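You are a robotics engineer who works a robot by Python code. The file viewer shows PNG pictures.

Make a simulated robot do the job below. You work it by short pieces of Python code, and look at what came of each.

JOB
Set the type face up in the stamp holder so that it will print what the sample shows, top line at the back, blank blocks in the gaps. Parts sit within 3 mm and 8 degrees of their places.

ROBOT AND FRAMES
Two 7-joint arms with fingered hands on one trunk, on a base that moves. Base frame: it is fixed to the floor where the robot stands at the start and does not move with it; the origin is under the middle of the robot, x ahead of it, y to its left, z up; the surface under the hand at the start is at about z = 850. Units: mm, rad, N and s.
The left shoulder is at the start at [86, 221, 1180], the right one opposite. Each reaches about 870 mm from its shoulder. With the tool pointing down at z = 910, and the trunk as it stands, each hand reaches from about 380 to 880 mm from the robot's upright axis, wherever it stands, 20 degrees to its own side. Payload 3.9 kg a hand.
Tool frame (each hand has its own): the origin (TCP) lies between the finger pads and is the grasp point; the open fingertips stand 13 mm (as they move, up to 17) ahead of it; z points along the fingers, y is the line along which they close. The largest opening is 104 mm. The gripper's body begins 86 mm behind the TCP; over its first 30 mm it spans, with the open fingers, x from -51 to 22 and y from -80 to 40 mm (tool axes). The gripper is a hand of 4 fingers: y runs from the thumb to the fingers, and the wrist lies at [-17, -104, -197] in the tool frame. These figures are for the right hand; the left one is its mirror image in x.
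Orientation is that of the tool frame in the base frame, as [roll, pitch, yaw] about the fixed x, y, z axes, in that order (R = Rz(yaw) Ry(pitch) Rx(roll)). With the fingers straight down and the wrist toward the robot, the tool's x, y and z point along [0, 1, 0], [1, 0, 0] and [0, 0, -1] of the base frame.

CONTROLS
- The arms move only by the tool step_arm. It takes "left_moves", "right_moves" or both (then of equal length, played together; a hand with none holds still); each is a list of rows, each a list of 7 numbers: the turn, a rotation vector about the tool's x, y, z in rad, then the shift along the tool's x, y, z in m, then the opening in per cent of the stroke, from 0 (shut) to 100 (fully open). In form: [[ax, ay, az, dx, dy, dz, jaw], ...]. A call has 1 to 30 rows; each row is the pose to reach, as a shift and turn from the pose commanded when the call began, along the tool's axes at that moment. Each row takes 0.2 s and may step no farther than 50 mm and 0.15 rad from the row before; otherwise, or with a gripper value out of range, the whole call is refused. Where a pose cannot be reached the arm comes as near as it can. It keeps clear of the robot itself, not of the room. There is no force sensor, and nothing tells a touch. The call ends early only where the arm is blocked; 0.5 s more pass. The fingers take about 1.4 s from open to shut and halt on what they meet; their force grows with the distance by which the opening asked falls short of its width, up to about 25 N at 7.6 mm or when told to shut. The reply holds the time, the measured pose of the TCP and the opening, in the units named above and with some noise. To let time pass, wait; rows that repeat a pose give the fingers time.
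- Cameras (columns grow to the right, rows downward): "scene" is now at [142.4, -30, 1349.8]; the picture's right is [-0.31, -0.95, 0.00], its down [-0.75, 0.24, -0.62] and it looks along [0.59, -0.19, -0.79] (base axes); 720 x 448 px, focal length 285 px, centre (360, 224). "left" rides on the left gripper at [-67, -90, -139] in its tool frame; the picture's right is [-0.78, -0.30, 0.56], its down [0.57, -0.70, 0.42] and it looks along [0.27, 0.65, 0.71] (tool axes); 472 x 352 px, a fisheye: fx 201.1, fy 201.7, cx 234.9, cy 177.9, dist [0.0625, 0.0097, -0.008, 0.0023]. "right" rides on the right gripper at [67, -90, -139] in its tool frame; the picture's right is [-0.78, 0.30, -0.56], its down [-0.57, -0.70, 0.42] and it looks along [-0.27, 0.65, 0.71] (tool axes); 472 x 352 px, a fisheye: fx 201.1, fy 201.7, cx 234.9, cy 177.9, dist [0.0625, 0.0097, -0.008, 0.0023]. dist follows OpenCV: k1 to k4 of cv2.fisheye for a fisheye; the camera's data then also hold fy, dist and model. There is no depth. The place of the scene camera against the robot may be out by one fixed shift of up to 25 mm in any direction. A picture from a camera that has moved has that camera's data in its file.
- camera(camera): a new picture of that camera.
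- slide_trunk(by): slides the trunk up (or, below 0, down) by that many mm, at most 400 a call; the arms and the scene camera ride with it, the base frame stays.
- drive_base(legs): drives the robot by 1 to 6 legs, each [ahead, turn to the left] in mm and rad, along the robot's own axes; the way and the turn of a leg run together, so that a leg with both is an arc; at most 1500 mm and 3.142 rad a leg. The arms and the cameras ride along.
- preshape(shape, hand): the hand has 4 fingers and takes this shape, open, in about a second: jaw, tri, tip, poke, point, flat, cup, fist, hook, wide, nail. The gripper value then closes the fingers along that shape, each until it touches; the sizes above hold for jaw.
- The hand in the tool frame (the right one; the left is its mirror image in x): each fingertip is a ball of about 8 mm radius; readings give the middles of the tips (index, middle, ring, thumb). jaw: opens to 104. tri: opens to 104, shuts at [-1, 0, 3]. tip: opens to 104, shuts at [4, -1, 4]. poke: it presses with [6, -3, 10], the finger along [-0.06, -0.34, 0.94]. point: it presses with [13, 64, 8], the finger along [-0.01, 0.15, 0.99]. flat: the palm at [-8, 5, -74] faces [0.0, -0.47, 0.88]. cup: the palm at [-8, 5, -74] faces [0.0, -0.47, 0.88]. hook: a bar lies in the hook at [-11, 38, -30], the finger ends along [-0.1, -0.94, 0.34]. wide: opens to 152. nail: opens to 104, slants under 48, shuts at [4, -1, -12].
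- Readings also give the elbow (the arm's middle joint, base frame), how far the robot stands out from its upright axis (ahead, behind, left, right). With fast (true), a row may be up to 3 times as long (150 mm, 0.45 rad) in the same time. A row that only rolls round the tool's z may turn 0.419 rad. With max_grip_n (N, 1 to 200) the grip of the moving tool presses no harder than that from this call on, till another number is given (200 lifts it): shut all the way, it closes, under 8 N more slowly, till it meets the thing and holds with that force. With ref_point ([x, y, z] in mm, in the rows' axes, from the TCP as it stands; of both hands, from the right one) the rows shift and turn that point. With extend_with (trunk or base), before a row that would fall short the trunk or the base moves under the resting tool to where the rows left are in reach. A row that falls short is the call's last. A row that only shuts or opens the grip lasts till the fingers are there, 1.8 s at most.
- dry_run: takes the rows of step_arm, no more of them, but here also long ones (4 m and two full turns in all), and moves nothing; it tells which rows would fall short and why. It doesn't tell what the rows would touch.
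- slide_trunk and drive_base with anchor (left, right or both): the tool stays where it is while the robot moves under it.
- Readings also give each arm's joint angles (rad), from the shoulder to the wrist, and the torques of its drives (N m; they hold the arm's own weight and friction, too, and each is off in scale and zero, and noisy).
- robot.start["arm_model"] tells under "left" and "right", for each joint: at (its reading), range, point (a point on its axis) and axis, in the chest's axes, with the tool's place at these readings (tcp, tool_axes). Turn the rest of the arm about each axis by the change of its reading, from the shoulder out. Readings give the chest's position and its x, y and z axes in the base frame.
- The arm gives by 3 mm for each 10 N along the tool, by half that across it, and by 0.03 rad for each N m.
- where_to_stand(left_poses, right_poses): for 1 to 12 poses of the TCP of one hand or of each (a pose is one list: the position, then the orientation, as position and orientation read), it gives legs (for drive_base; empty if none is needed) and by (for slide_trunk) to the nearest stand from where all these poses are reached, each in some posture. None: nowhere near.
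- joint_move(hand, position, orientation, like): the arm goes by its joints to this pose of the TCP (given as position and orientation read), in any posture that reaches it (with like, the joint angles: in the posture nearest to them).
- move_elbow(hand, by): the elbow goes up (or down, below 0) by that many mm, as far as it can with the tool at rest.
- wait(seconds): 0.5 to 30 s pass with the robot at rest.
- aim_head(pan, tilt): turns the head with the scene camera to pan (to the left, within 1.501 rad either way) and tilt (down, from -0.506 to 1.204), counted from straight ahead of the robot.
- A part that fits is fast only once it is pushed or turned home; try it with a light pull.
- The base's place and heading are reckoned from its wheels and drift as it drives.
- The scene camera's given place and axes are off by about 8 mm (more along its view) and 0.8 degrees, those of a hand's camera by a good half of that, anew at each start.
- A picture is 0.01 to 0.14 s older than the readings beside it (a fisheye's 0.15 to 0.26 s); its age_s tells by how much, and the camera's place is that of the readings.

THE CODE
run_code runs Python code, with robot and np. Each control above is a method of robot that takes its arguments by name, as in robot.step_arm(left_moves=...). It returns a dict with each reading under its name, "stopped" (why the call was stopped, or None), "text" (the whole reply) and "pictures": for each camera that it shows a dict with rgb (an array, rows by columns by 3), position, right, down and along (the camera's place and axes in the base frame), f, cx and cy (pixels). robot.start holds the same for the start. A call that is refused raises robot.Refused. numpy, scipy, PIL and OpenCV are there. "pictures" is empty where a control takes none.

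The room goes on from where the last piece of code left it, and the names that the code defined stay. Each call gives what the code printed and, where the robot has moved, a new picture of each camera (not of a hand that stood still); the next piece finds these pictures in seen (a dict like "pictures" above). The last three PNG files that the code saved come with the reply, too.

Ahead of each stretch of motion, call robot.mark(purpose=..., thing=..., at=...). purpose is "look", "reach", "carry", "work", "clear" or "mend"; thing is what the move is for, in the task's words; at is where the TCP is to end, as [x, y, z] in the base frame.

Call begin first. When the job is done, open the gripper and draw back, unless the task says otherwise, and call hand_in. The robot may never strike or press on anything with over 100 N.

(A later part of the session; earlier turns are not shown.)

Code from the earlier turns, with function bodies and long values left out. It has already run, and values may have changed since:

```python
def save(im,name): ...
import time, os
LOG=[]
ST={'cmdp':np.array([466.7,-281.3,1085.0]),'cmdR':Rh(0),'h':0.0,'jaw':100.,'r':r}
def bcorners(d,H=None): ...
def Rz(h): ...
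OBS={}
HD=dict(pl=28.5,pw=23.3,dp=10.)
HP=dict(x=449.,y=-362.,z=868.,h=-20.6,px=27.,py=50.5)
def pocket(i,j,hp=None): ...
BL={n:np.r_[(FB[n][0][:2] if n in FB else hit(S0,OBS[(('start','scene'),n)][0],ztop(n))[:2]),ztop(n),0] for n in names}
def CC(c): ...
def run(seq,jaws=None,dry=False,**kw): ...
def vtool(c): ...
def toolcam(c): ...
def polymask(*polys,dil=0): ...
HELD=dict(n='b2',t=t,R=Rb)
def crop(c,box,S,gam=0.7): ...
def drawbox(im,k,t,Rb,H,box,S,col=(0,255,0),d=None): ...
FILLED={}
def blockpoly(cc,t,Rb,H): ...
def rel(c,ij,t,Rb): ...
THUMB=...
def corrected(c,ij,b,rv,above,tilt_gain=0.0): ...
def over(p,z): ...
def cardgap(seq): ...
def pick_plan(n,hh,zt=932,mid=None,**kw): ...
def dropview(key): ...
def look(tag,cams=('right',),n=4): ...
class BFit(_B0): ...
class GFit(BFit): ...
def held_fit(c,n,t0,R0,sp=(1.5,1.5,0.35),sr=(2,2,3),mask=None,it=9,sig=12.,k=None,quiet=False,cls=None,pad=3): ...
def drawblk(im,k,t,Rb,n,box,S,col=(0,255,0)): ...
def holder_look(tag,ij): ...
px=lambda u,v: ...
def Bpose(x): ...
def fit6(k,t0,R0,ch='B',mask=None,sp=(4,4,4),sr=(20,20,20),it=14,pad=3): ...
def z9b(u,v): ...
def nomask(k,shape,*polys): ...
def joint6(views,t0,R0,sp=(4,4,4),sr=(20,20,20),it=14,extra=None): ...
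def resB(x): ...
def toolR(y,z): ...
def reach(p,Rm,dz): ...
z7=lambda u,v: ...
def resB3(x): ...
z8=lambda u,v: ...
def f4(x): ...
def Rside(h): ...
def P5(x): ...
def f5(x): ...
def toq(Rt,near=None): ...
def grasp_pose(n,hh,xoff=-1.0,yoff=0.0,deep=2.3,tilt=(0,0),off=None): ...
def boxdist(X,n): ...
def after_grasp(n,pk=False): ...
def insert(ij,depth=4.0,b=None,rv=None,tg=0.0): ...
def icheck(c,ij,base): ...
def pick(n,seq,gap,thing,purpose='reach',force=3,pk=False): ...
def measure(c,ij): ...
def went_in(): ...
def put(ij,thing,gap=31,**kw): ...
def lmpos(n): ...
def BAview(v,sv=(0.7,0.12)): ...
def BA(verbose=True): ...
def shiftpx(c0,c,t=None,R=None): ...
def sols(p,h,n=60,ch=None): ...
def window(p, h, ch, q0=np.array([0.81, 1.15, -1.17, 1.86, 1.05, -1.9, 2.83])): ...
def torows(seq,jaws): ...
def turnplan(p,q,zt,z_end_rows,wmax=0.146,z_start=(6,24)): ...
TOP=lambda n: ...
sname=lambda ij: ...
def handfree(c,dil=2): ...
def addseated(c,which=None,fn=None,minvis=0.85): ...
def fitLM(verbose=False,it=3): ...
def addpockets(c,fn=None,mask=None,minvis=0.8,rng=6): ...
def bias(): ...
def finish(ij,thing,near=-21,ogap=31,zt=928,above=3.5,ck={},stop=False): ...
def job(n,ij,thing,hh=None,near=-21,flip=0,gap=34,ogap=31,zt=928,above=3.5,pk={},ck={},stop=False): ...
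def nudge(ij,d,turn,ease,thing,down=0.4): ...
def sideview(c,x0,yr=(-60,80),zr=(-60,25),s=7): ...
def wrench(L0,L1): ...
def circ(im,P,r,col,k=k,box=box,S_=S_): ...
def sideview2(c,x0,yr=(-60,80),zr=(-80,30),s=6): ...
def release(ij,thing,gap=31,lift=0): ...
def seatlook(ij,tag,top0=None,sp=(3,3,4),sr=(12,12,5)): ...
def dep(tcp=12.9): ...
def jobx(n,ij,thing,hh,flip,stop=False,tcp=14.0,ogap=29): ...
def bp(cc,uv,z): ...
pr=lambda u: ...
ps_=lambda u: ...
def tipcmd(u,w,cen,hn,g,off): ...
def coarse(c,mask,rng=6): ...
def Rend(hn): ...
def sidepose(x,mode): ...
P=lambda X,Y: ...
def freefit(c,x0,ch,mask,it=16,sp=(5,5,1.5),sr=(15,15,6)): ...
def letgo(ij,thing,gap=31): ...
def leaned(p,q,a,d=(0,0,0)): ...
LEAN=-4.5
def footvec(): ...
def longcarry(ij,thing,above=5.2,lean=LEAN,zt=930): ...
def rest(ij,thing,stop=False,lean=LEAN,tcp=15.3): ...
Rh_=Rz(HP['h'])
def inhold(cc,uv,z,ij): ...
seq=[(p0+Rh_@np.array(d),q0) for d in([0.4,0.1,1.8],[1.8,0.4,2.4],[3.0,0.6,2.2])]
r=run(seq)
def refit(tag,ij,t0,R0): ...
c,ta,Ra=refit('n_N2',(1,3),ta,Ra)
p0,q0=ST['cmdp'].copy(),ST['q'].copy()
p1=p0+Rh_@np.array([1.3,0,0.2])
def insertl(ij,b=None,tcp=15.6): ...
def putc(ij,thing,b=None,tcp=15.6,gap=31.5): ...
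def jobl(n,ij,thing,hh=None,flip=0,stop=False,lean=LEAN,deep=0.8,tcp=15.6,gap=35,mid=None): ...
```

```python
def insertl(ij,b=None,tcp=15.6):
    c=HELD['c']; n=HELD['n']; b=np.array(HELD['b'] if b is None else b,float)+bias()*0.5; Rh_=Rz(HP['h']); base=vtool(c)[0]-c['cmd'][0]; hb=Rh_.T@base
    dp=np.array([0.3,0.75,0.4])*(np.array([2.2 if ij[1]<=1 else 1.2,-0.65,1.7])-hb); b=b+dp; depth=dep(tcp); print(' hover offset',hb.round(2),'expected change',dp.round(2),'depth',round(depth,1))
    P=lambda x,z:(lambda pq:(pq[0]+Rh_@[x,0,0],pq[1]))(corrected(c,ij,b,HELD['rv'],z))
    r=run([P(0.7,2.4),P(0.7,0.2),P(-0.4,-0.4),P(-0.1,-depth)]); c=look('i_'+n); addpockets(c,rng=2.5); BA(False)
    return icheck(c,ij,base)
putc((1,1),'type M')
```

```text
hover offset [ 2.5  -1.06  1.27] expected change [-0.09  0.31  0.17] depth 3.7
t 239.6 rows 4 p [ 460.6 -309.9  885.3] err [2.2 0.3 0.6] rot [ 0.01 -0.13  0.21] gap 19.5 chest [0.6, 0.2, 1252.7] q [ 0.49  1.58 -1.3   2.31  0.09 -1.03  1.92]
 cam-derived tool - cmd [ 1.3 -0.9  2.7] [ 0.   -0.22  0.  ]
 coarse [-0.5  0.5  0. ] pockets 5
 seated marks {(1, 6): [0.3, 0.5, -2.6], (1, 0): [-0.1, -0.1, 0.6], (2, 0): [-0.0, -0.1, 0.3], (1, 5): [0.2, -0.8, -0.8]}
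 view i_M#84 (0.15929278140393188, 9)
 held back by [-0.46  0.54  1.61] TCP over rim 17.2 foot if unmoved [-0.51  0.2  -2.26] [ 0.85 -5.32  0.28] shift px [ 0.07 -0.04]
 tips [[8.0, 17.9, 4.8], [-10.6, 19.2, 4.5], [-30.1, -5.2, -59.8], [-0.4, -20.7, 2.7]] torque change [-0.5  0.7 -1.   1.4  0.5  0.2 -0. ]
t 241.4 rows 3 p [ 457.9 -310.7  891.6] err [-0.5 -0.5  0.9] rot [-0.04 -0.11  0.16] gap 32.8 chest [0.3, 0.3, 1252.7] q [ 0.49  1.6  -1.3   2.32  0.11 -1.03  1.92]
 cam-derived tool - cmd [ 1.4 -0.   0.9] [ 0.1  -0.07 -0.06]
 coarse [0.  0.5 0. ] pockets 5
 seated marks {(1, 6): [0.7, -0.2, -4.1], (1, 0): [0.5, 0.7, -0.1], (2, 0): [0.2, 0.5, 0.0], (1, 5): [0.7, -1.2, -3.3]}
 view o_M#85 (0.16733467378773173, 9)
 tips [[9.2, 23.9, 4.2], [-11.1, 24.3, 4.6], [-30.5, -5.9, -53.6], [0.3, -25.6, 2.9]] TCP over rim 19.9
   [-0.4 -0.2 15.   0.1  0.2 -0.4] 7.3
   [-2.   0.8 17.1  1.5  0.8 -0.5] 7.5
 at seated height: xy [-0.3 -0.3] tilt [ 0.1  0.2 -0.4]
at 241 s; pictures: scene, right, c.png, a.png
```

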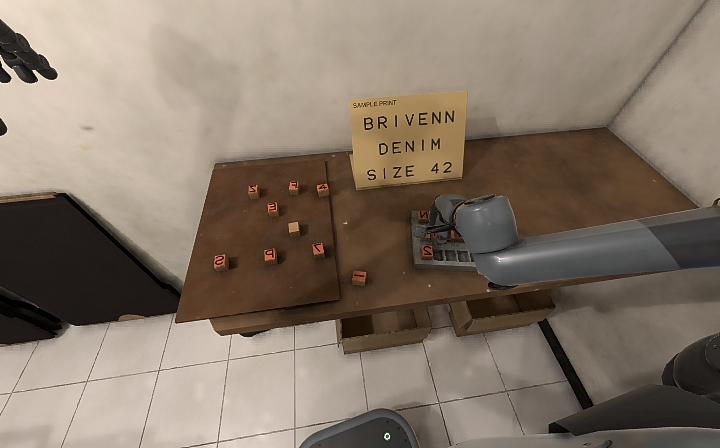

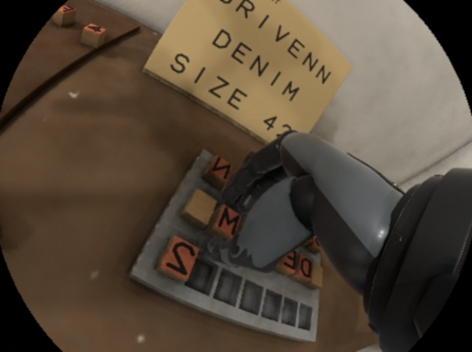

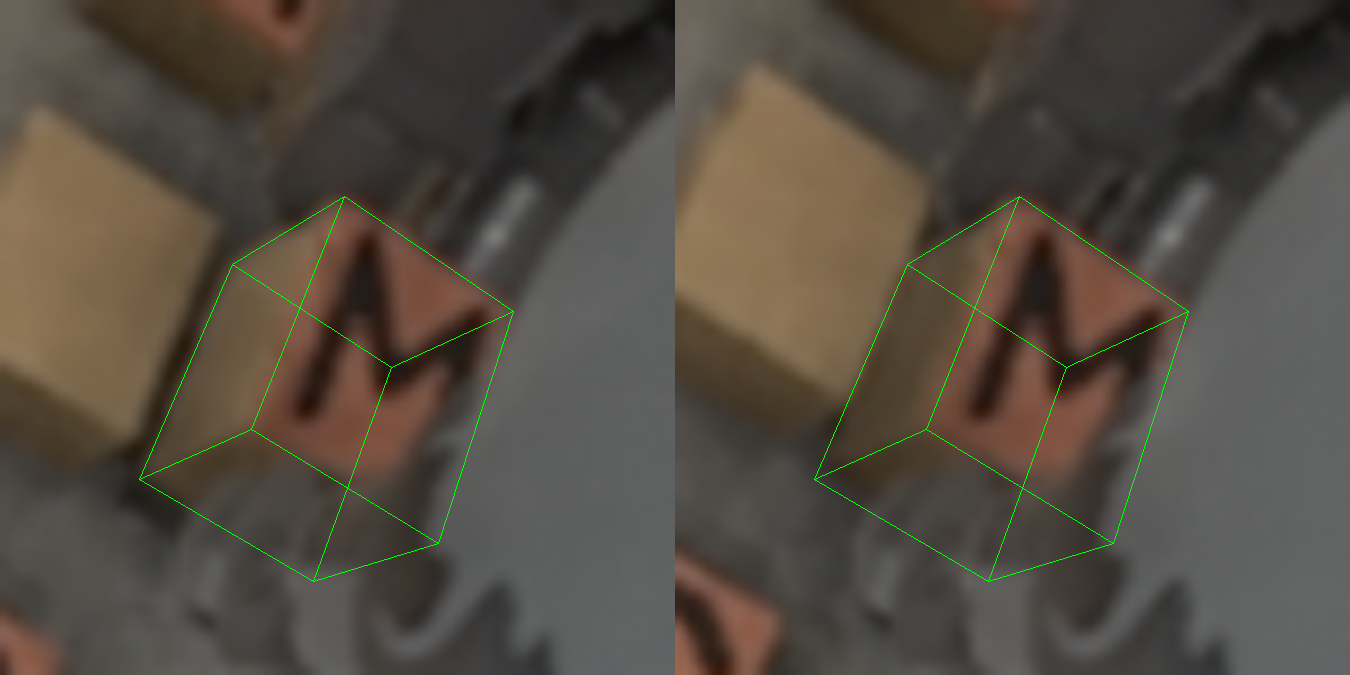

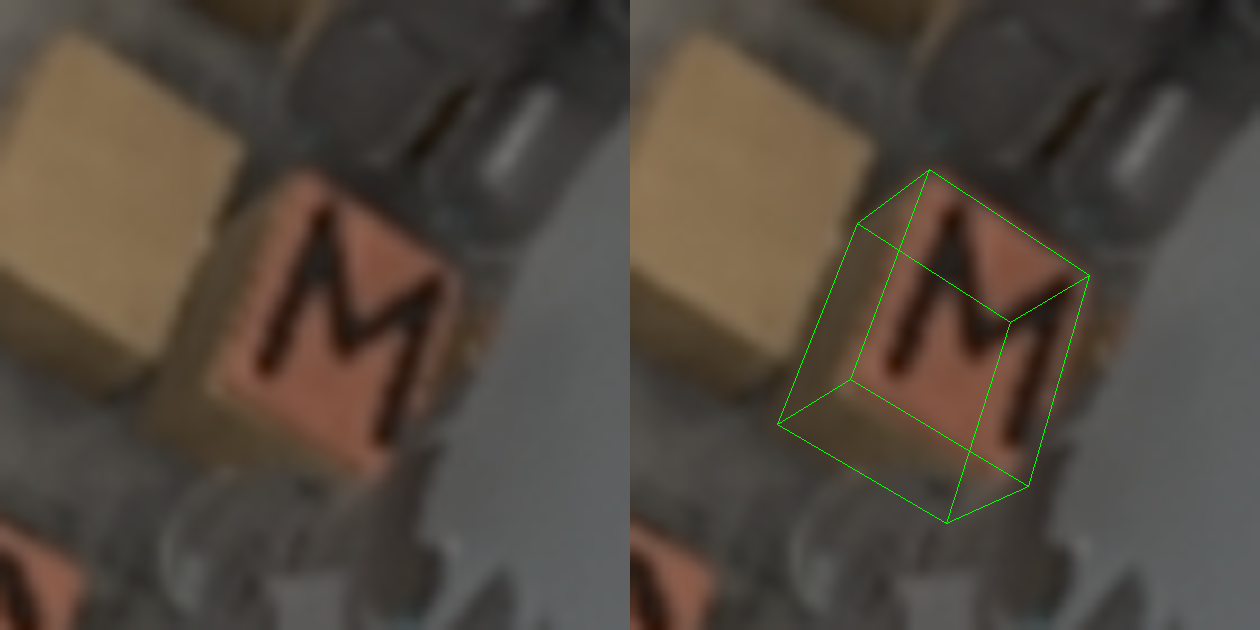

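```python
fitLM(True)
for n,ij,hh in (('S',(2,6),None),('I3',(2,5),None),('Z',(2,4),None),('E2',(2,3),None),('b3',(2,2),None),('4',(2,1),None)):
    hh=BL[n][3]; g,q=grasp_pose(n,hh,xoff=-0.6,yoff=-0.5,deep=0.8); p=pocket(*ij)+Rz(HP['h'])@[-2,1,24]; qp=np.array([-21.4,LEAN,0]); s0=ST['cmdp']; q0=ST['q']
    test=[(over(s0,925),q0)]+[(over(s0+(g-s0)*k,928),q0+(q-q0)*k) for k in np.linspace(0,1,9)[1:]]+[(g,q),(over(g,928),q)]+[(over(g+(p-g)*k,928),q+(qp-q)*k) for k in np.linspace(0,1,13)[1:]]+[(p,qp),(p-[0,0,10],qp)]
    print(n,ij,cardgap(test),run(test,dry=True))
```

```text
s16 [-0.11 -0.16 12.9 ] 19
s10 [-0.67  0.46 13.11] 35
s00 [-0.13 -0.59 15.15] 25
s02 [-0.08 -0.07 14.94] 12
s20 [-0.3  -0.53 15.08] 30
s06 [-0.55  0.18 14.84] 6
s05 [-0.2  -0.48 15.04] 4
s03 [ 0.03  0.15 14.81] 5
s01 [-0.19  0.53 14.91] 9
s14 [-0.   -0.39 14.94] 6
s04 [ 0.02 -0.17 14.79] 1
s15 [-0.4  -0.57 15.07] 4
s12 [-0.09  0.13 14.74] 2
S (2, 6) 164 every row is in reach
I3 (2, 5) 164 every row is in reach
Z (2, 4) 83 every row is in reach
E2 (2, 3) 104 every row is in reach
b3 (2, 2) 129 every row is in reach
4 (2, 1) 32 every row is in reach
at 241 s; pictures: scene
```

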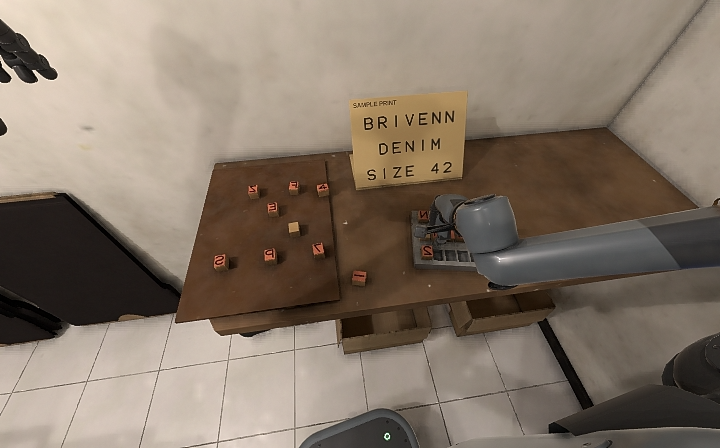

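```python
jobl('S',(2,6),'type S',stop=True)
```

```text
[539.1 159.6 878.3] [-5.4  0.   0. ] 18 card 155 every row is in reach
t 246.5 rows 19 p [539.4 160.3 879.2] err [0.3 0.7 0.9] rot [ 0.09 -0.27 -0.04] gap 22.7 chest [0.2, 0.7, 1253.7] q [ 1.1   0.13 -1.47  1.4   0.44 -1.43  1.73]
 cam-derived tool - cmd [ 0.8 -1.3  2.1] [-0.08 -0.29 -0.1 ]
 tips [[7.3, 19.0, 4.4], [-11.0, 19.9, 3.5], [-30.0, -7.1, -57.6], [0.4, -21.2, 2.8]]
 view g_S#86 (0.10849837977081292, 1)
 marks 1 vis-cmd [ 0.7 -0.3  1.1]
S moved [ 0.1 -0.1  0.   1.6] in tool [-1.06 -0.19 -3.34] dh 1.7 e 10.3
19 [ 362.6 -417.   893.3] [-23.   -4.5   0. ] 196 every row is in reach
t 251.2 rows 19 p [ 363.1 -418.1  893.8] err [ 0.5 -1.1  0.5] rot [-0.22  0.21  0.08] gap 24.4 chest [-0.8, 1.0, 1254.9] q [-0.85  1.06  0.04  2.36  0.09 -0.86  1.19]
 tips [[7.3, 19.0, 4.4], [-10.9, 18.9, 4.6], [-30.2, -7.0, -59.1], [0.4, -21.2, 2.8]] elbow [-83.8, -461.6, 1169.6]
 cam-derived tool - cmd [ 2.  -0.5  2.9] [-0.14  0.11 -0.12]
 coarse [1.5 0.5 0. ] pockets 5
 seated marks {(1, 0): [0.3, 0.4, 0.3], (0, 5): [1.4, -0.0, 0.4], (0, 4): [1.4, -0.1, -2.3], (0, 0): [0.4, 0.3, -0.2], (0, 2): [1.6, 0.4, 0.3], (2, 0): [0.2, 0.5, 0.9], (0, 3): [1.8, 0.5, -0.6], (0, 1): [1.4, 0.2, 0.3], (1, 4): [0.6, -0.1, -0.4], (1, 5): [0.5, -0.2, 1.0], (1, 2): [0.6, 0.7, -0.1], (1, 3): [0.9, -0.1, -0.2], (1, 1): [-0.3, 0.2, -1.4]}
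 view p_S#87 (0.20593683979453373, 18)
 vis-cmd [ 1.3  -1.4   1.39] VN [0.08 0.92 1.27 0.2  0.08 0.08]
 held change [ 0.56 -0.37 -0.05 -0.32  0.29  0.58] bottom [ 0.67 -0.25 -0.05] e 7.8
  free   [-0.15  0.47  5.11] [-0.12 -4.3  -0.71]
  notilt [-0.3   0.4   5.12] [-0.4  -3.97 -0.84]
  differential [-0.2   0.59  5.18] [ 0.15 -4.3  -0.57]
  as gripped [ 0.07 -0.21  5.08] [-0.42 -3.96 -0.15]
  => foot [-0.22  0.48  5.14] turn [-0.12 -4.19 -0.71]
CHECK HOVER
at 251 s; pictures: scene, right, g.png, b.png
```

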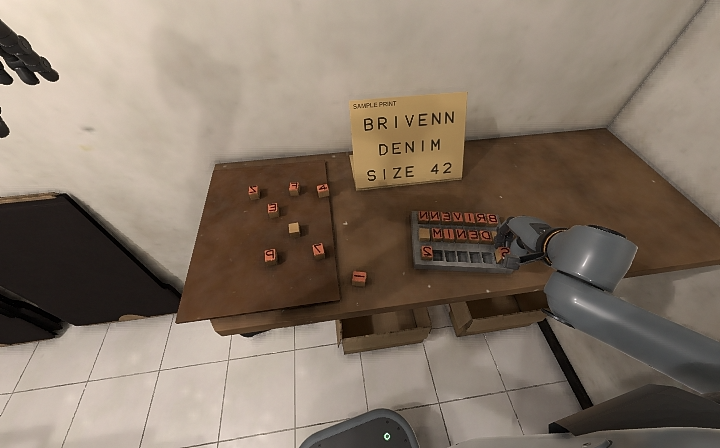

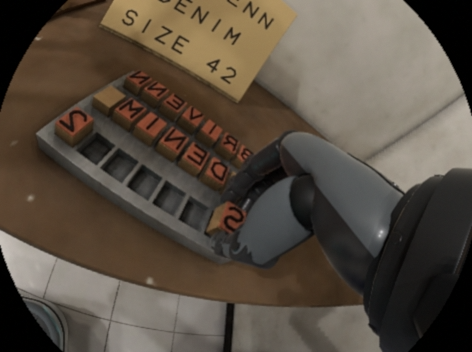

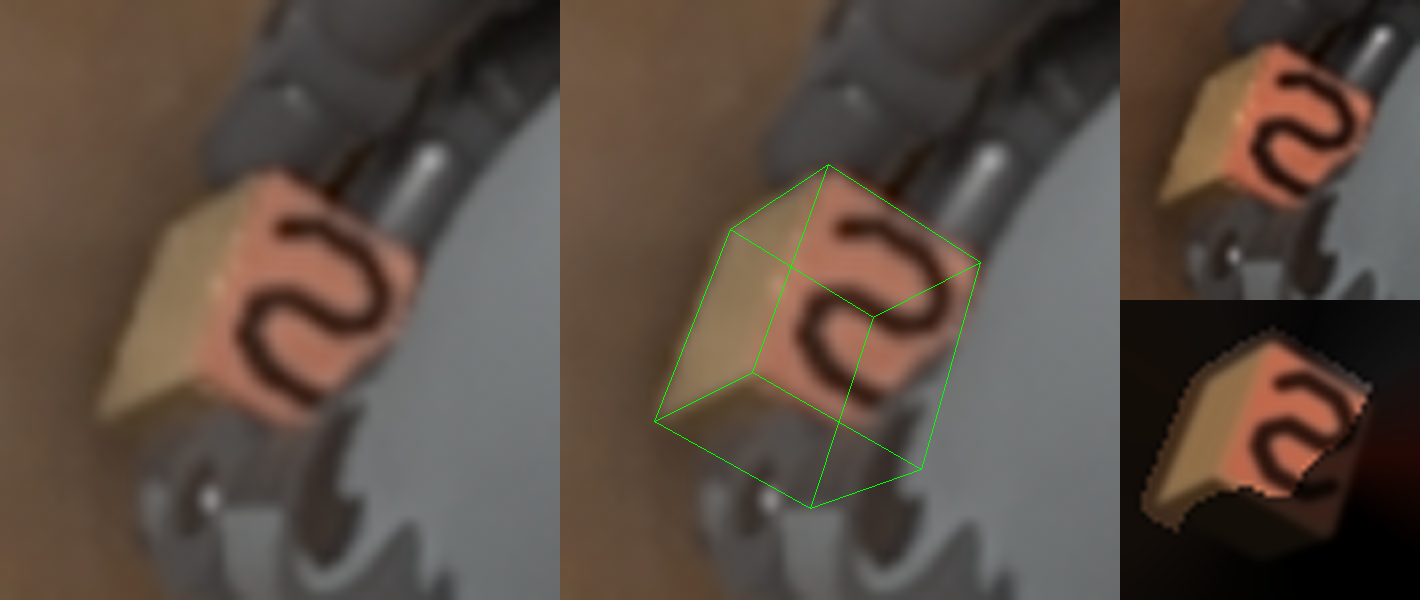

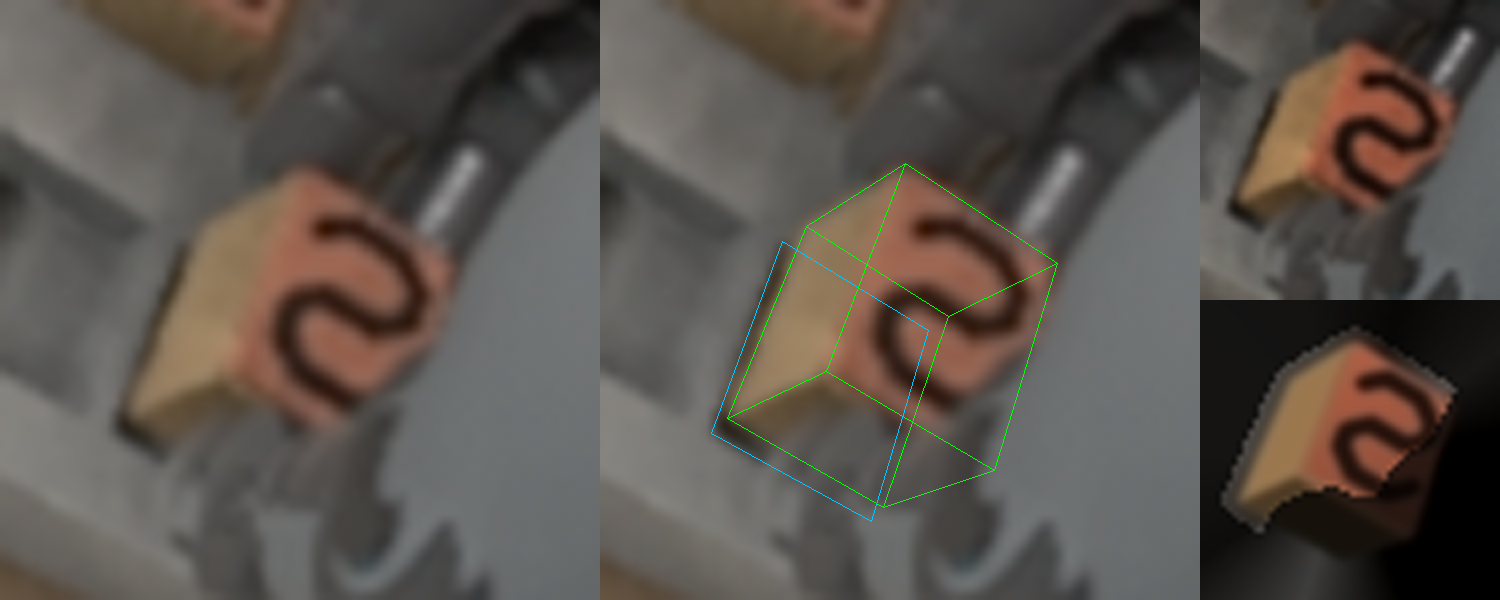

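```python
putc((2,6),'type S',tcp=15.0)
```

```text
hover offset [ 1.72 -0.83  1.39] expected change [-0.16  0.13  0.12] depth 4.2
t 252.3 rows 4 p [ 363.1 -417.8  886.6] err [0.5 0.  2.8] rot [-0.03  0.07 -0.22] gap 24.5 chest [0.5, 0.2, 1253.9] q [-0.84  1.07  0.03  2.34  0.08 -0.83  1.2 ]
 cam-derived tool - cmd [ 1.1 -0.7  2.1] [-0.08  0.07 -0.25]
 coarse [-1.  0.  0.] pockets 5
 seated marks {(1, 0): [0.0, 0.2, -0.2], (0, 5): [1.1, 0.3, 0.7], (0, 4): [1.0, 0.1, -1.9], (0, 0): [-0.1, 0.3, 0.5], (0, 2): [1.2, 0.6, -0.3], (2, 0): [-0.1, -0.0, 1.0], (0, 3): [1.6, 0.7, 0.3], (0, 1): [1.1, 0.2, 0.6], (1, 4): [0.4, 0.1, -0.3], (1, 5): [0.4, 0.1, 0.4], (1, 2): [0.2, 0.6, -0.1], (1, 3): [0.7, -0.0, -0.0], (1, 1): [-0.4, 0.1, -1.3]}
 view i_S#88 (0.22072962544797486, 18)
 held back by [-0.25  0.48  1.91] TCP over rim 16.7 foot if unmoved [-0.18  0.36 -2.33] [ 0.36 -4.48 -0.04] shift px [ 0.01 -0.04]
 tips [[7.3, 19.0, 4.4], [-10.6, 20.0, 3.7], [-30.2, -7.0, -59.1], [0.4, -21.2, 2.8]] torque change [-0.8  0.4 -0.3 -0.7  0.4 -0.2 -0.1]
t 253.8 rows 3 p [ 363.3 -418.4  890. ] err [ 0.7 -0.6  0.2] rot [-0.14  0.12 -0.22] gap 31.5 chest [0.5, 0.2, 1253.9] q [-0.85  1.07  0.04  2.35  0.09 -0.84  1.19]
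 cam-derived tool - cmd [ 1.5 -0.2  1.3] [-0.13  0.13 -0.17]
 coarse [0.5 0.5 0. ] pockets 5
 seated marks {(1, 0): [0.2, 0.5, -0.1], (0, 5): [1.5, 0.1, 0.3], (0, 4): [1.5, 0.1, -1.1], (0, 0): [0.3, 0.5, -0.1], (0, 2): [1.6, 0.7, -0.3], (2, 0): [-0.0, 0.4, 1.3], (0, 3): [1.9, 0.6, -0.2], (0, 1): [1.4, 0.5, 0.5], (1, 4): [0.8, -0.0, -0.7], (1, 5): [0.6, -0.1, 1.5], (1, 2): [0.5, 0.8, -0.4], (1, 3): [1.1, -0.0, -0.2], (1, 1): [-0.2, 0.4, -1.0]}
 view o_S#89 (0.20954354055656452, 18)
 tips [[9.2, 22.8, 3.7], [-11.7, 23.0, 3.8], [-30.3, -7.9, -54.1], [-0.5, -24.6, 3.1]] TCP over rim 19.7
   [-0.7  0.4 15.5 -0.6  0.2 -0.7] 9.4
   [-0.6  0.3 15.4 -0.5  0.1 -0.6] 9.2
 at seated height: xy [-0.2  0.1] tilt [-0.5  0.1 -0.6]
at 254 s; pictures: scene, right, c.png, a.png
```

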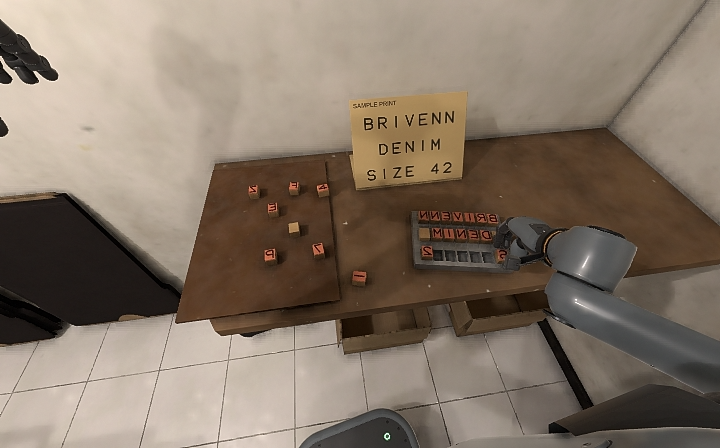

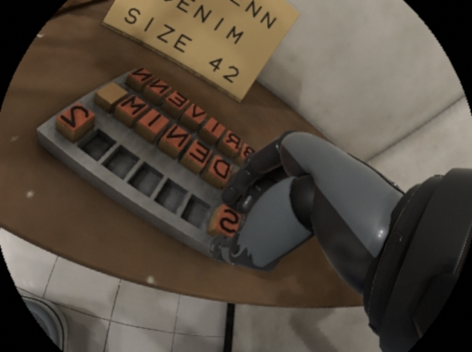

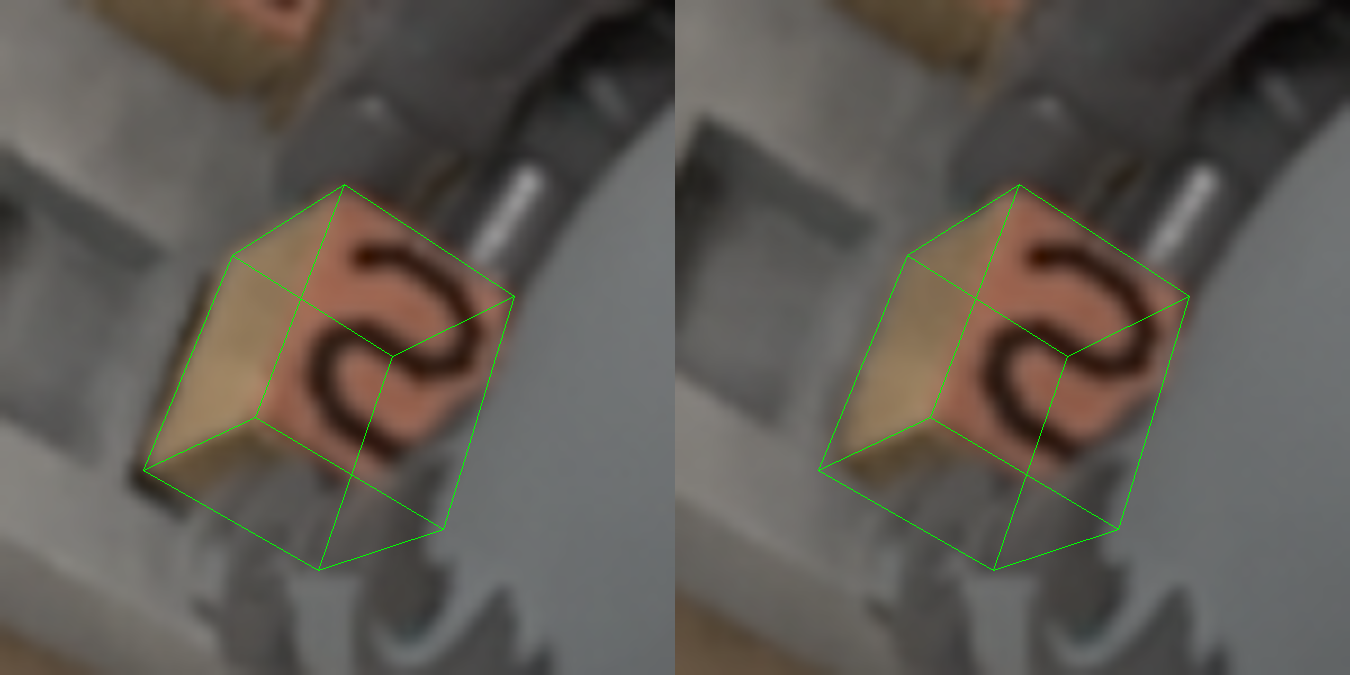

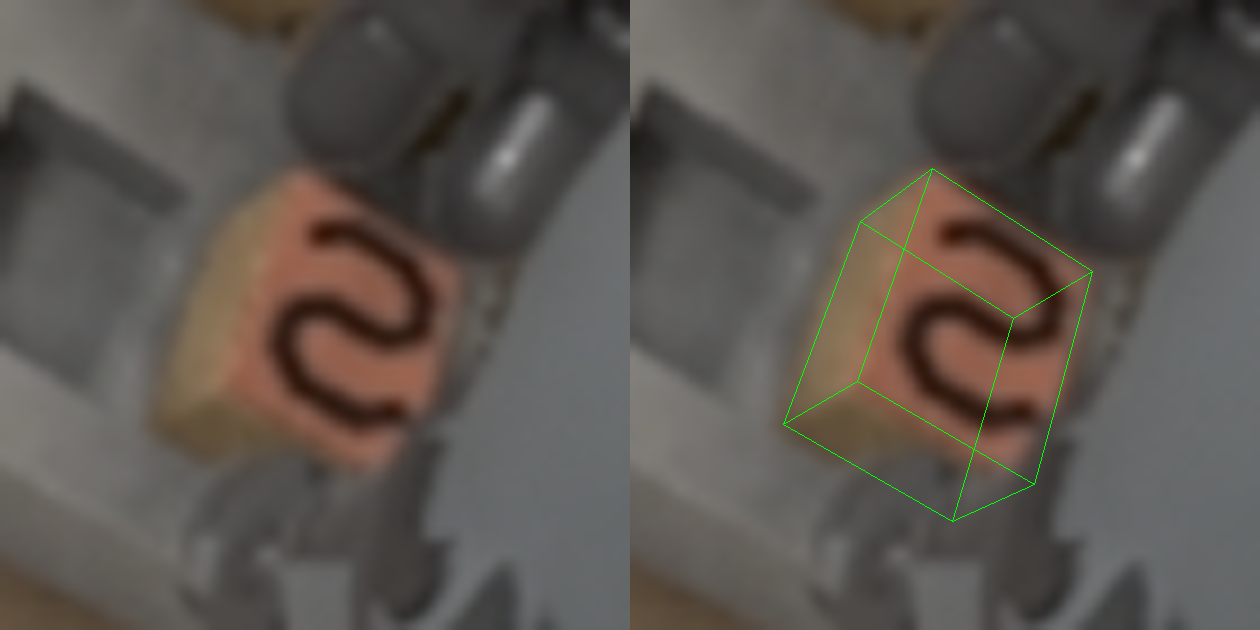

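```python
vnum=lambda tag:int(tag.split('#')[1]) if '#' in tag else 0
def refresh(names_,since):
    for k in [k for k in OBS if k[1] in names_ and vnum(k[0][0])<since]: del OBS[k]
refresh(['s01','s02','s03','s04','s05','s06','s16'],86); fitLM(True,5)
jobl('I3',(2,5),'type I',stop=True)
```

```text
s16 [ 0.   0.  12.7] 0
s10 [-0.67  0.47 13.1 ] 38
s00 [-0.11 -0.59 15.12] 28
s02 [ 0.33  0.11 15.09] 3
s20 [-0.3  -0.52 15.08] 33
s06 [ 0.   0.  14.8] 0
s05 [ 0.22 -0.18 15.01] 3
s03 [ 0.41  0.43 15.12] 3
s01 [ 0.19  0.26 15.03] 3
s14 [ 0.02 -0.38 15.01] 9
s04 [ 0.19 -0.13 14.96] 3
s15 [-0.34 -0.55 15.05] 7
s12 [-0.24  0.39 14.95] 5
s13 [ 0.28 -0.16 14.95] 3
s11 [-0.3   0.03 14.64] 3
[ 416.4 -111.7  869.5] [64.4  0.   0. ] 19 card 221 every row is in reach
t 259.1 rows 20 p [ 416.7 -112.9  870.2] err [ 0.3 -1.2  0.7] rot [ 0.13  0.06 -0.1 ] gap 22.6 chest [0.3, 0.5, 1252.6] q [ 0.36  1.19 -0.95  2.29  0.93 -0.75 -0.  ]
 cam-derived tool - cmd [ 0.4 -0.4  2.3] [ 0.16  0.11 -0.14]
 tips [[7.2, 18.8, 3.5], [-11.4, 18.9, 3.6], [-28.9, -6.5, -57.3], [0.2, -20.9, 2.2]]
 view g_I3#90 None
 marks 0 vis-cmd [ 0.4 -0.4  2.3]
I3 moved [-0.4  0.1  0.  -0.6] in tool [-0.77 -0.63 -2.13] dh -0.5 e 5.8
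CHECK GRIP
at 259 s; pictures: scene, right, a.png
```

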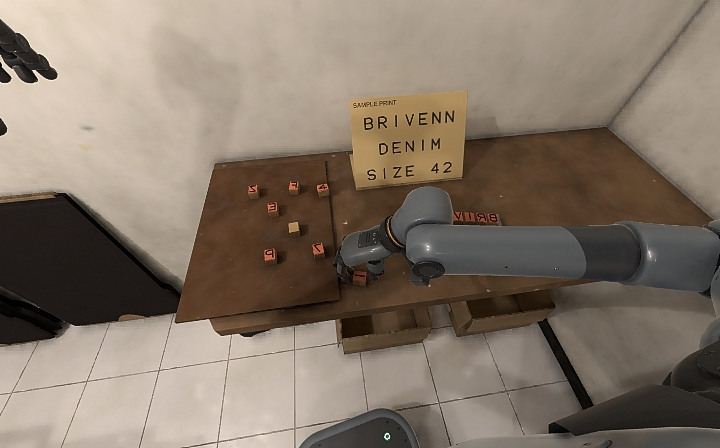

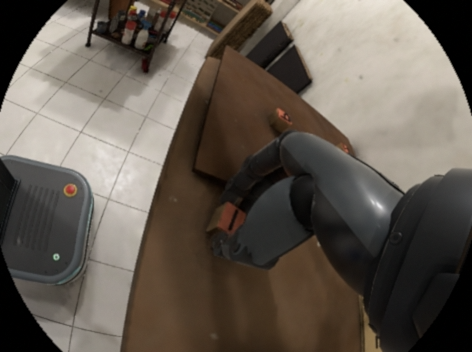

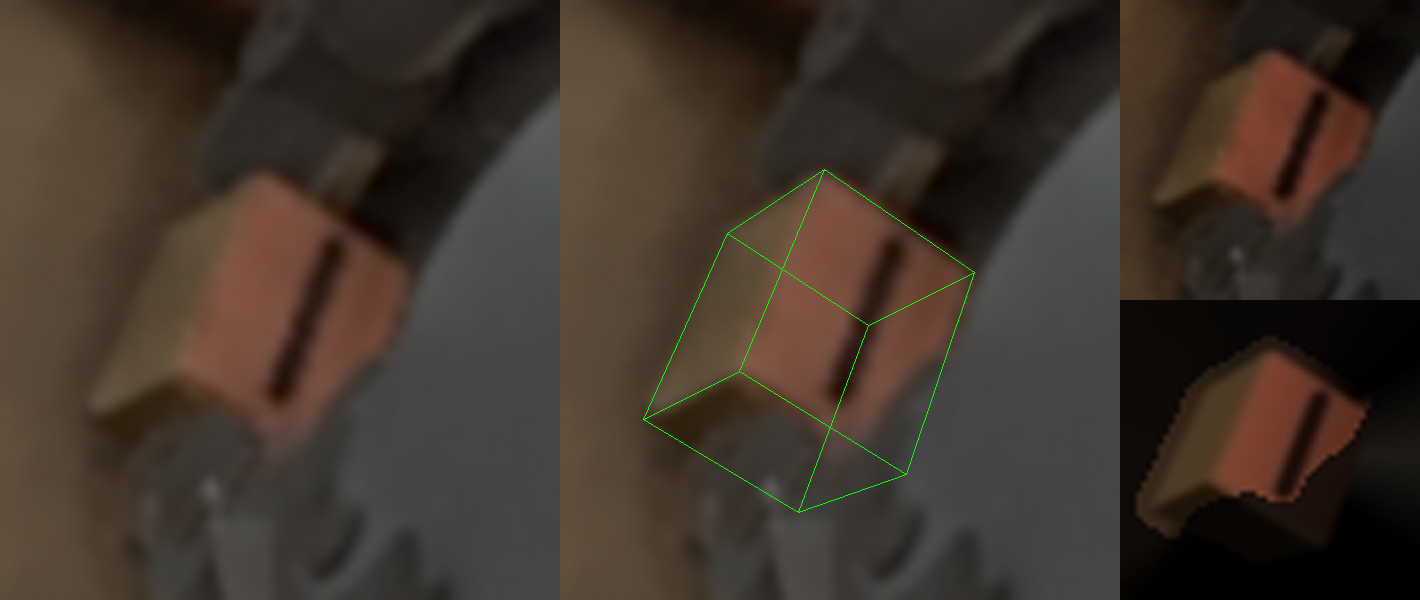

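```python
k=toolcam(HELD['cg']); d=k['position']-HELD['t']; HELD['t']=HELD['t']+0.7*d/abs(d[2]); print(HELD['t'])
rest((2,5),'type I',stop=True)
```

```text
[-0.44162632 -1.05954354 -2.8282582 ]
15 [ 373.  -392.8  893.8] [-20.9  -4.5   0. ] 213 every row is in reach
t 262.5 rows 15 p [ 373.4 -394.8  894.4] err [ 0.4 -2.   0.6] rot [ 0.04 -0.2   0.19] gap 22.6 chest [-1.2, -0.8, 1252.9] q [-0.81  1.16 -0.02  2.38  0.06 -0.87  1.29]
 tips [[8.4, 18.0, 4.2], [-11.4, 18.9, 3.6], [-31.0, -6.1, -60.2], [0.2, -20.9, 2.2]] elbow [-61.1, -475.5, 1178.8]
 cam-derived tool - cmd [1.4 0.3 1.5] [ 0.01 -0.18  0.06]
 coarse [-2.   1.5  0. ] pockets 4
 seated marks {(1, 0): [-0.3, -0.2, -0.6], (0, 4): [-0.1, 0.2, -2.3], (0, 0): [-0.6, -0.1, 0.1], (0, 2): [-0.1, 0.2, 0.5], (2, 0): [-0.2, -0.2, 1.1], (0, 3): [0.0, 0.4, 0.5], (0, 1): [0.1, 0.0, 0.9], (1, 4): [-0.0, 0.1, -0.1], (1, 2): [-0.4, 0.2, 0.4], (1, 3): [-0.0, 0.0, 0.1], (1, 1): [-0.5, -0.1, -0.9]}
 view p_I3#91 (0.12716797424304385, 15)
 vis-cmd [ 2.03 -1.08  3.5 ] VN [ 1.85 -0.87 -0.29 -0.06 -0.14 -0.05]
 held change [-0.23  0.01  0.02  0.47 -0.11 -0.72] bottom [-0.27 -0.17  0.02] e 5.5
  free   [0.72 0.13 7.17] [-0.24 -4.24  0.7 ]
  notilt [0.86 0.17 7.17] [-0.13 -4.71  0.83]
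  differential [0.72 0.44 7.18] [ 0.5  -4.28  0.93]
  as gripped [0.89 0.41 7.21] [-0.1  -4.7  -0.02]
  => foot [0.77 0.25 7.17] turn [ 0.04 -4.41  0.82]
CHECK HOVER
at 262 s; pictures: scene, right, b.png
```

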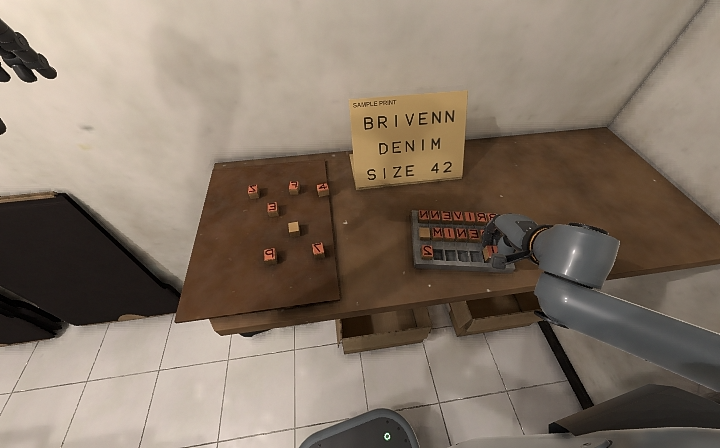

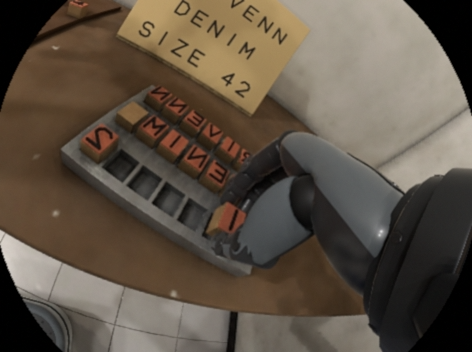

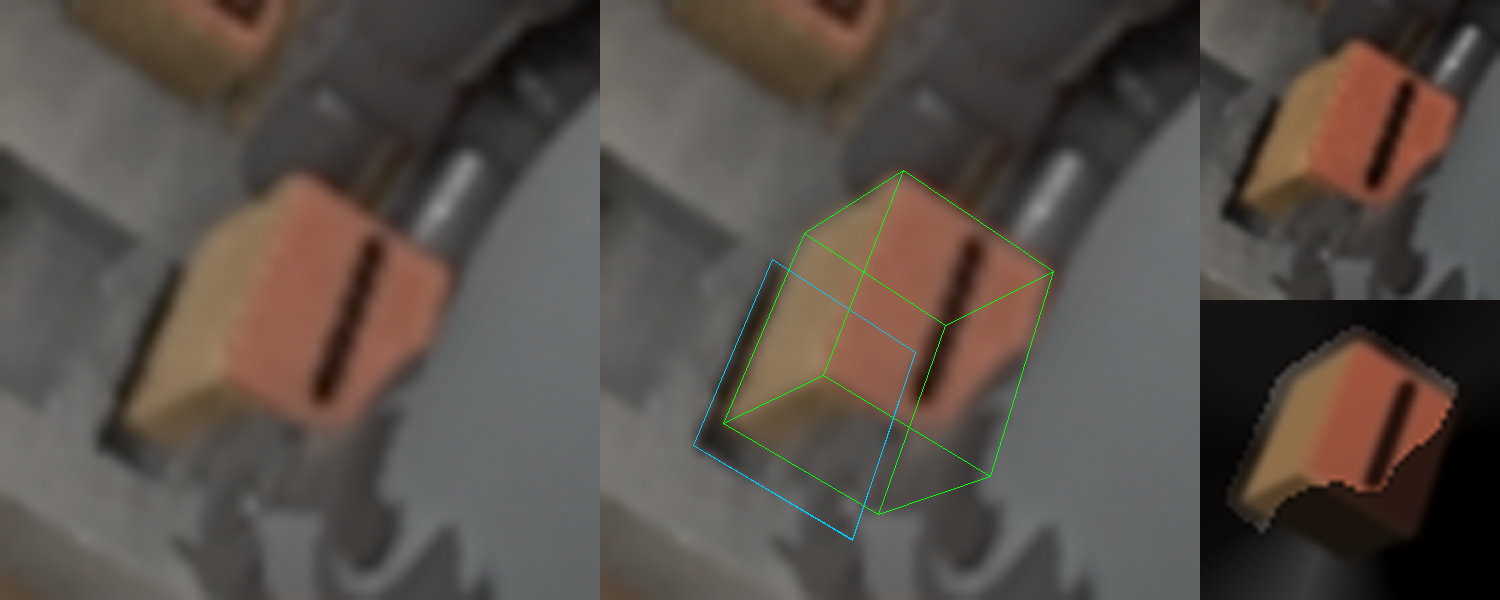

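```python
r=robot.wait(seconds=0.5); ST['r']=r; print(r['right_position'],r['chest position']); c=holder_look('p2_I3',(2,5))
```

```text
[373.4, -394.9, 894.5] [-1.2, -0.8, 1252.9]
 cam-derived tool - cmd [1.3 0.1 1.7] [ 0.03 -0.18  0.06]
 coarse [0.  0.5 0. ] pockets 4
 seated marks {(1, 0): [0.2, 0.3, 0.1], (0, 4): [0.7, -0.2, -1.9], (0, 0): [0.3, 0.3, -0.0], (0, 2): [0.8, 0.2, 0.1], (2, 0): [0.1, 0.4, 0.8], (0, 3): [0.8, 0.1, 0.7], (0, 1): [0.7, 0.3, 0.8], (1, 2): [0.3, 0.3, 0.1], (1, 3): [0.5, -0.1, 0.2], (1, 1): [0.2, 0.2, -1.5]}
 view p2_I3#92 (0.07887867137338583, 14)
 vis-cmd [ 1.45 -0.88  0.97] VN [ 0.32  0.31  1.12  0.08 -0.02  0.01]
 held change [-0.26  0.08  0.08  0.32 -0.68 -0.68] bottom [-0.53 -0.04  0.08] e 5.6
  free   [ 0.18 -0.15  4.59] [-0.79 -4.2   0.65]
  notilt [0.3  0.06 4.53] [-0.12 -4.52  0.84]
  differential [0.18 0.16 4.6 ] [-0.05 -4.25  0.88]
  as gripped [0.21 0.38 4.67] [-0.08 -4.51 -0.  ]
  => foot [0.22 0.02 4.58] turn [-0.32 -4.32  0.79]
at 263 s; pictures: scene, b.png
```

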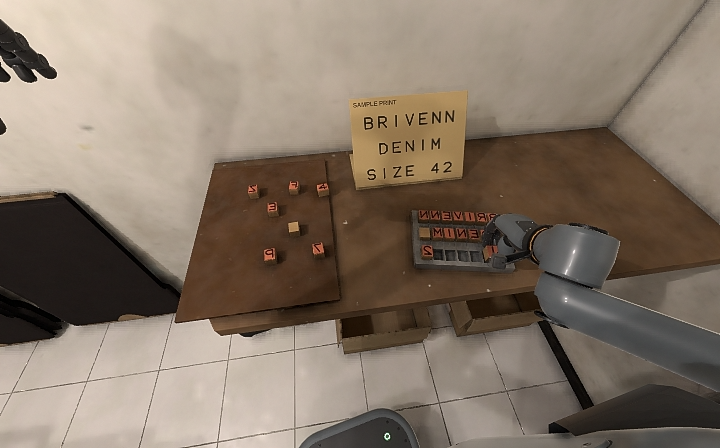

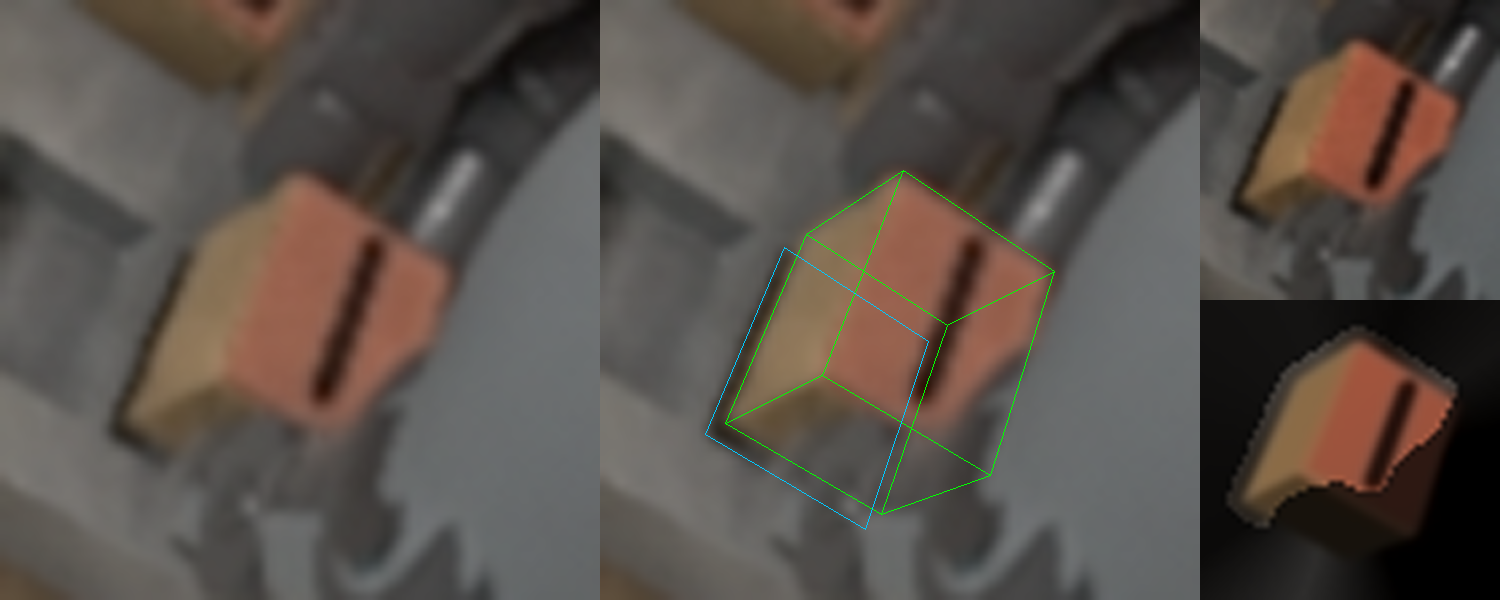

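```python
dropview(('p_I3#91','right'))
def carry(seq,ij,thing,purpose='carry'):
    robot.mark(purpose=purpose,thing=thing,at=(seq[-1][0]-[0,0,8]).round().tolist())
    r=run(seq); print(' tips',r['right_fingertips'],'elbow',r['right_elbow'])
    if r['right_finger_gap']<10: print('LOST'); return None
    c=look('p_'+HELD['n']); addpockets(c,rng=3.5); BA(False); hb=Rz(HP['h']).T@(vtool(c)[0]-ST['cmdp']); print(' offset',hb.round(2))
    if hb[2]>2.0 or abs(hb[1]+0.6)>0.6:
        dropview((c['tag'],'right')); ST['r']=robot.wait(seconds=0.5); return holder_look('p2_'+HELD['n'],ij)
    return measure(c,ij)
def insertl(ij,b=None,tcp=15.6):
    c=HELD['c']; n=HELD['n']; b=np.array(HELD['b'] if b is None else b,float)+bias()*0.5; Rh_=Rz(HP['h']); base=vtool(c)[0]-c['cmd'][0]; hb=Rh_.T@base
    dp=np.array([0.3,0.5,0.5])*(np.array([2.2 if ij[1]<=1 else 1.5,-0.5,1.4])-hb)*(0.4 if c['tag'].startswith('p2') else 1); b=b+dp; depth=dep(tcp); print(' hover offset',hb.round(2),'expected change',dp.round(2),'depth',round(depth,1))
    P=lambda x,z:(lambda pq:(pq[0]+Rh_@[x,0,0],pq[1]))(corrected(c,ij,b,HELD['rv'],z))
    r=run([P(0.7,2.4),P(0.7,0.2),P(-0.4,-0.4),P(-0.1,-depth)]); c=look('i_'+n); addpockets(c,rng=2.5); BA(False)
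    return icheck(c,ij,base)
putc((2,5),'type I',tcp=15.6)
```

```text
hover offset [ 1.67 -0.29  0.97] expected change [-0.02 -0.04  0.09] depth 4.1
t 264.0 rows 4 p [ 373.  -393.5  886.1] err [ 0.4 -0.7  1. ] rot [-0.01 -0.18  0.07] gap 22.6 chest [-1.2, -0.8, 1252.9] q [-0.78  1.14 -0.05  2.36  0.03 -0.88  1.3 ]
 cam-derived tool - cmd [ 0.9 -0.7  1.4] [-0.03 -0.19 -0.05]
 coarse [-1.  1.  0.] pockets 4
 seated marks {(1, 0): [-0.1, 0.0, 0.1], (0, 4): [0.5, 0.1, -2.4], (0, 0): [-0.1, 0.2, -0.1], (0, 2): [0.4, 0.4, 0.5], (2, 0): [-0.1, -0.0, 1.0], (0, 3): [0.4, 0.4, 1.1], (0, 1): [0.3, 0.3, 1.3], (1, 4): [0.3, 0.1, 0.2], (1, 2): [-0.0, 0.3, 0.4], (1, 3): [0.2, 0.1, 0.3], (1, 1): [-0.1, 0.1, -0.7]}
 view i_I3#93 (0.11709254842948025, 15)
 held back by [-0.11 -0.62  1.58] TCP over rim 17.2 foot if unmoved [-0.24 -0.59 -2.55] [-0.08 -4.37 -0.05] shift px [ 0.03 -0.04]
 tips [[8.4, 18.0, 4.2], [-11.4, 18.9, 3.6], [-31.0, -6.1, -60.2], [0.2, -20.9, 2.2]] torque change [ 0.4 -0.2 -0.3  0.5  0.1 -0.1  0. ]
t 265.9 rows 3 p [ 373.4 -392.6  890.7] err [ 0.8  0.2 -0.4] rot [ 0.01 -0.13  0.01] gap 30.1 chest [-1.3, -0.7, 1252.9] q [-0.79  1.15 -0.04  2.37  0.05 -0.89  1.3 ]
 cam-derived tool - cmd [ 1.6 -0.4  1.5] [ 0.03 -0.19 -0.13]
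 coarse [0. 0. 0.] pockets 4
 seated marks {(1, 0): [0.1, 0.3, 0.3], (0, 4): [1.0, 0.0, -2.6], (0, 0): [0.3, 0.3, -0.2], (0, 2): [0.7, 0.3, -0.3], (2, 0): [-0.0, 0.4, 0.9], (0, 3): [0.7, 0.3, 0.3], (0, 1): [0.7, 0.4, 0.2], (1, 4): [0.4, -0.1, 0.0], (1, 2): [0.2, 0.4, 0.3], (1, 3): [0.4, 0.0, 0.1], (1, 1): [0.3, 0.2, -1.4]}
 view o_I3#94 (0.09865516691519163, 15)
 tips [[8.2, 23.8, 3.7], [-12.1, 23.5, 4.1], [-29.6, -6.9, -54.8], [-0.1, -24.1, 2.3]] TCP over rim 21.7
   [-0.8  0.5 16.  -0.8  3.3 -1.4] 8.2
   [-0.7  0.5 16.  -0.8  3.5 -1.5] 8.2
 at seated height: xy [ 0.1 -0. ] tilt [-0.8  3.5 -1.5]
at 266 s; pictures: scene, right, c.png, a.png
```

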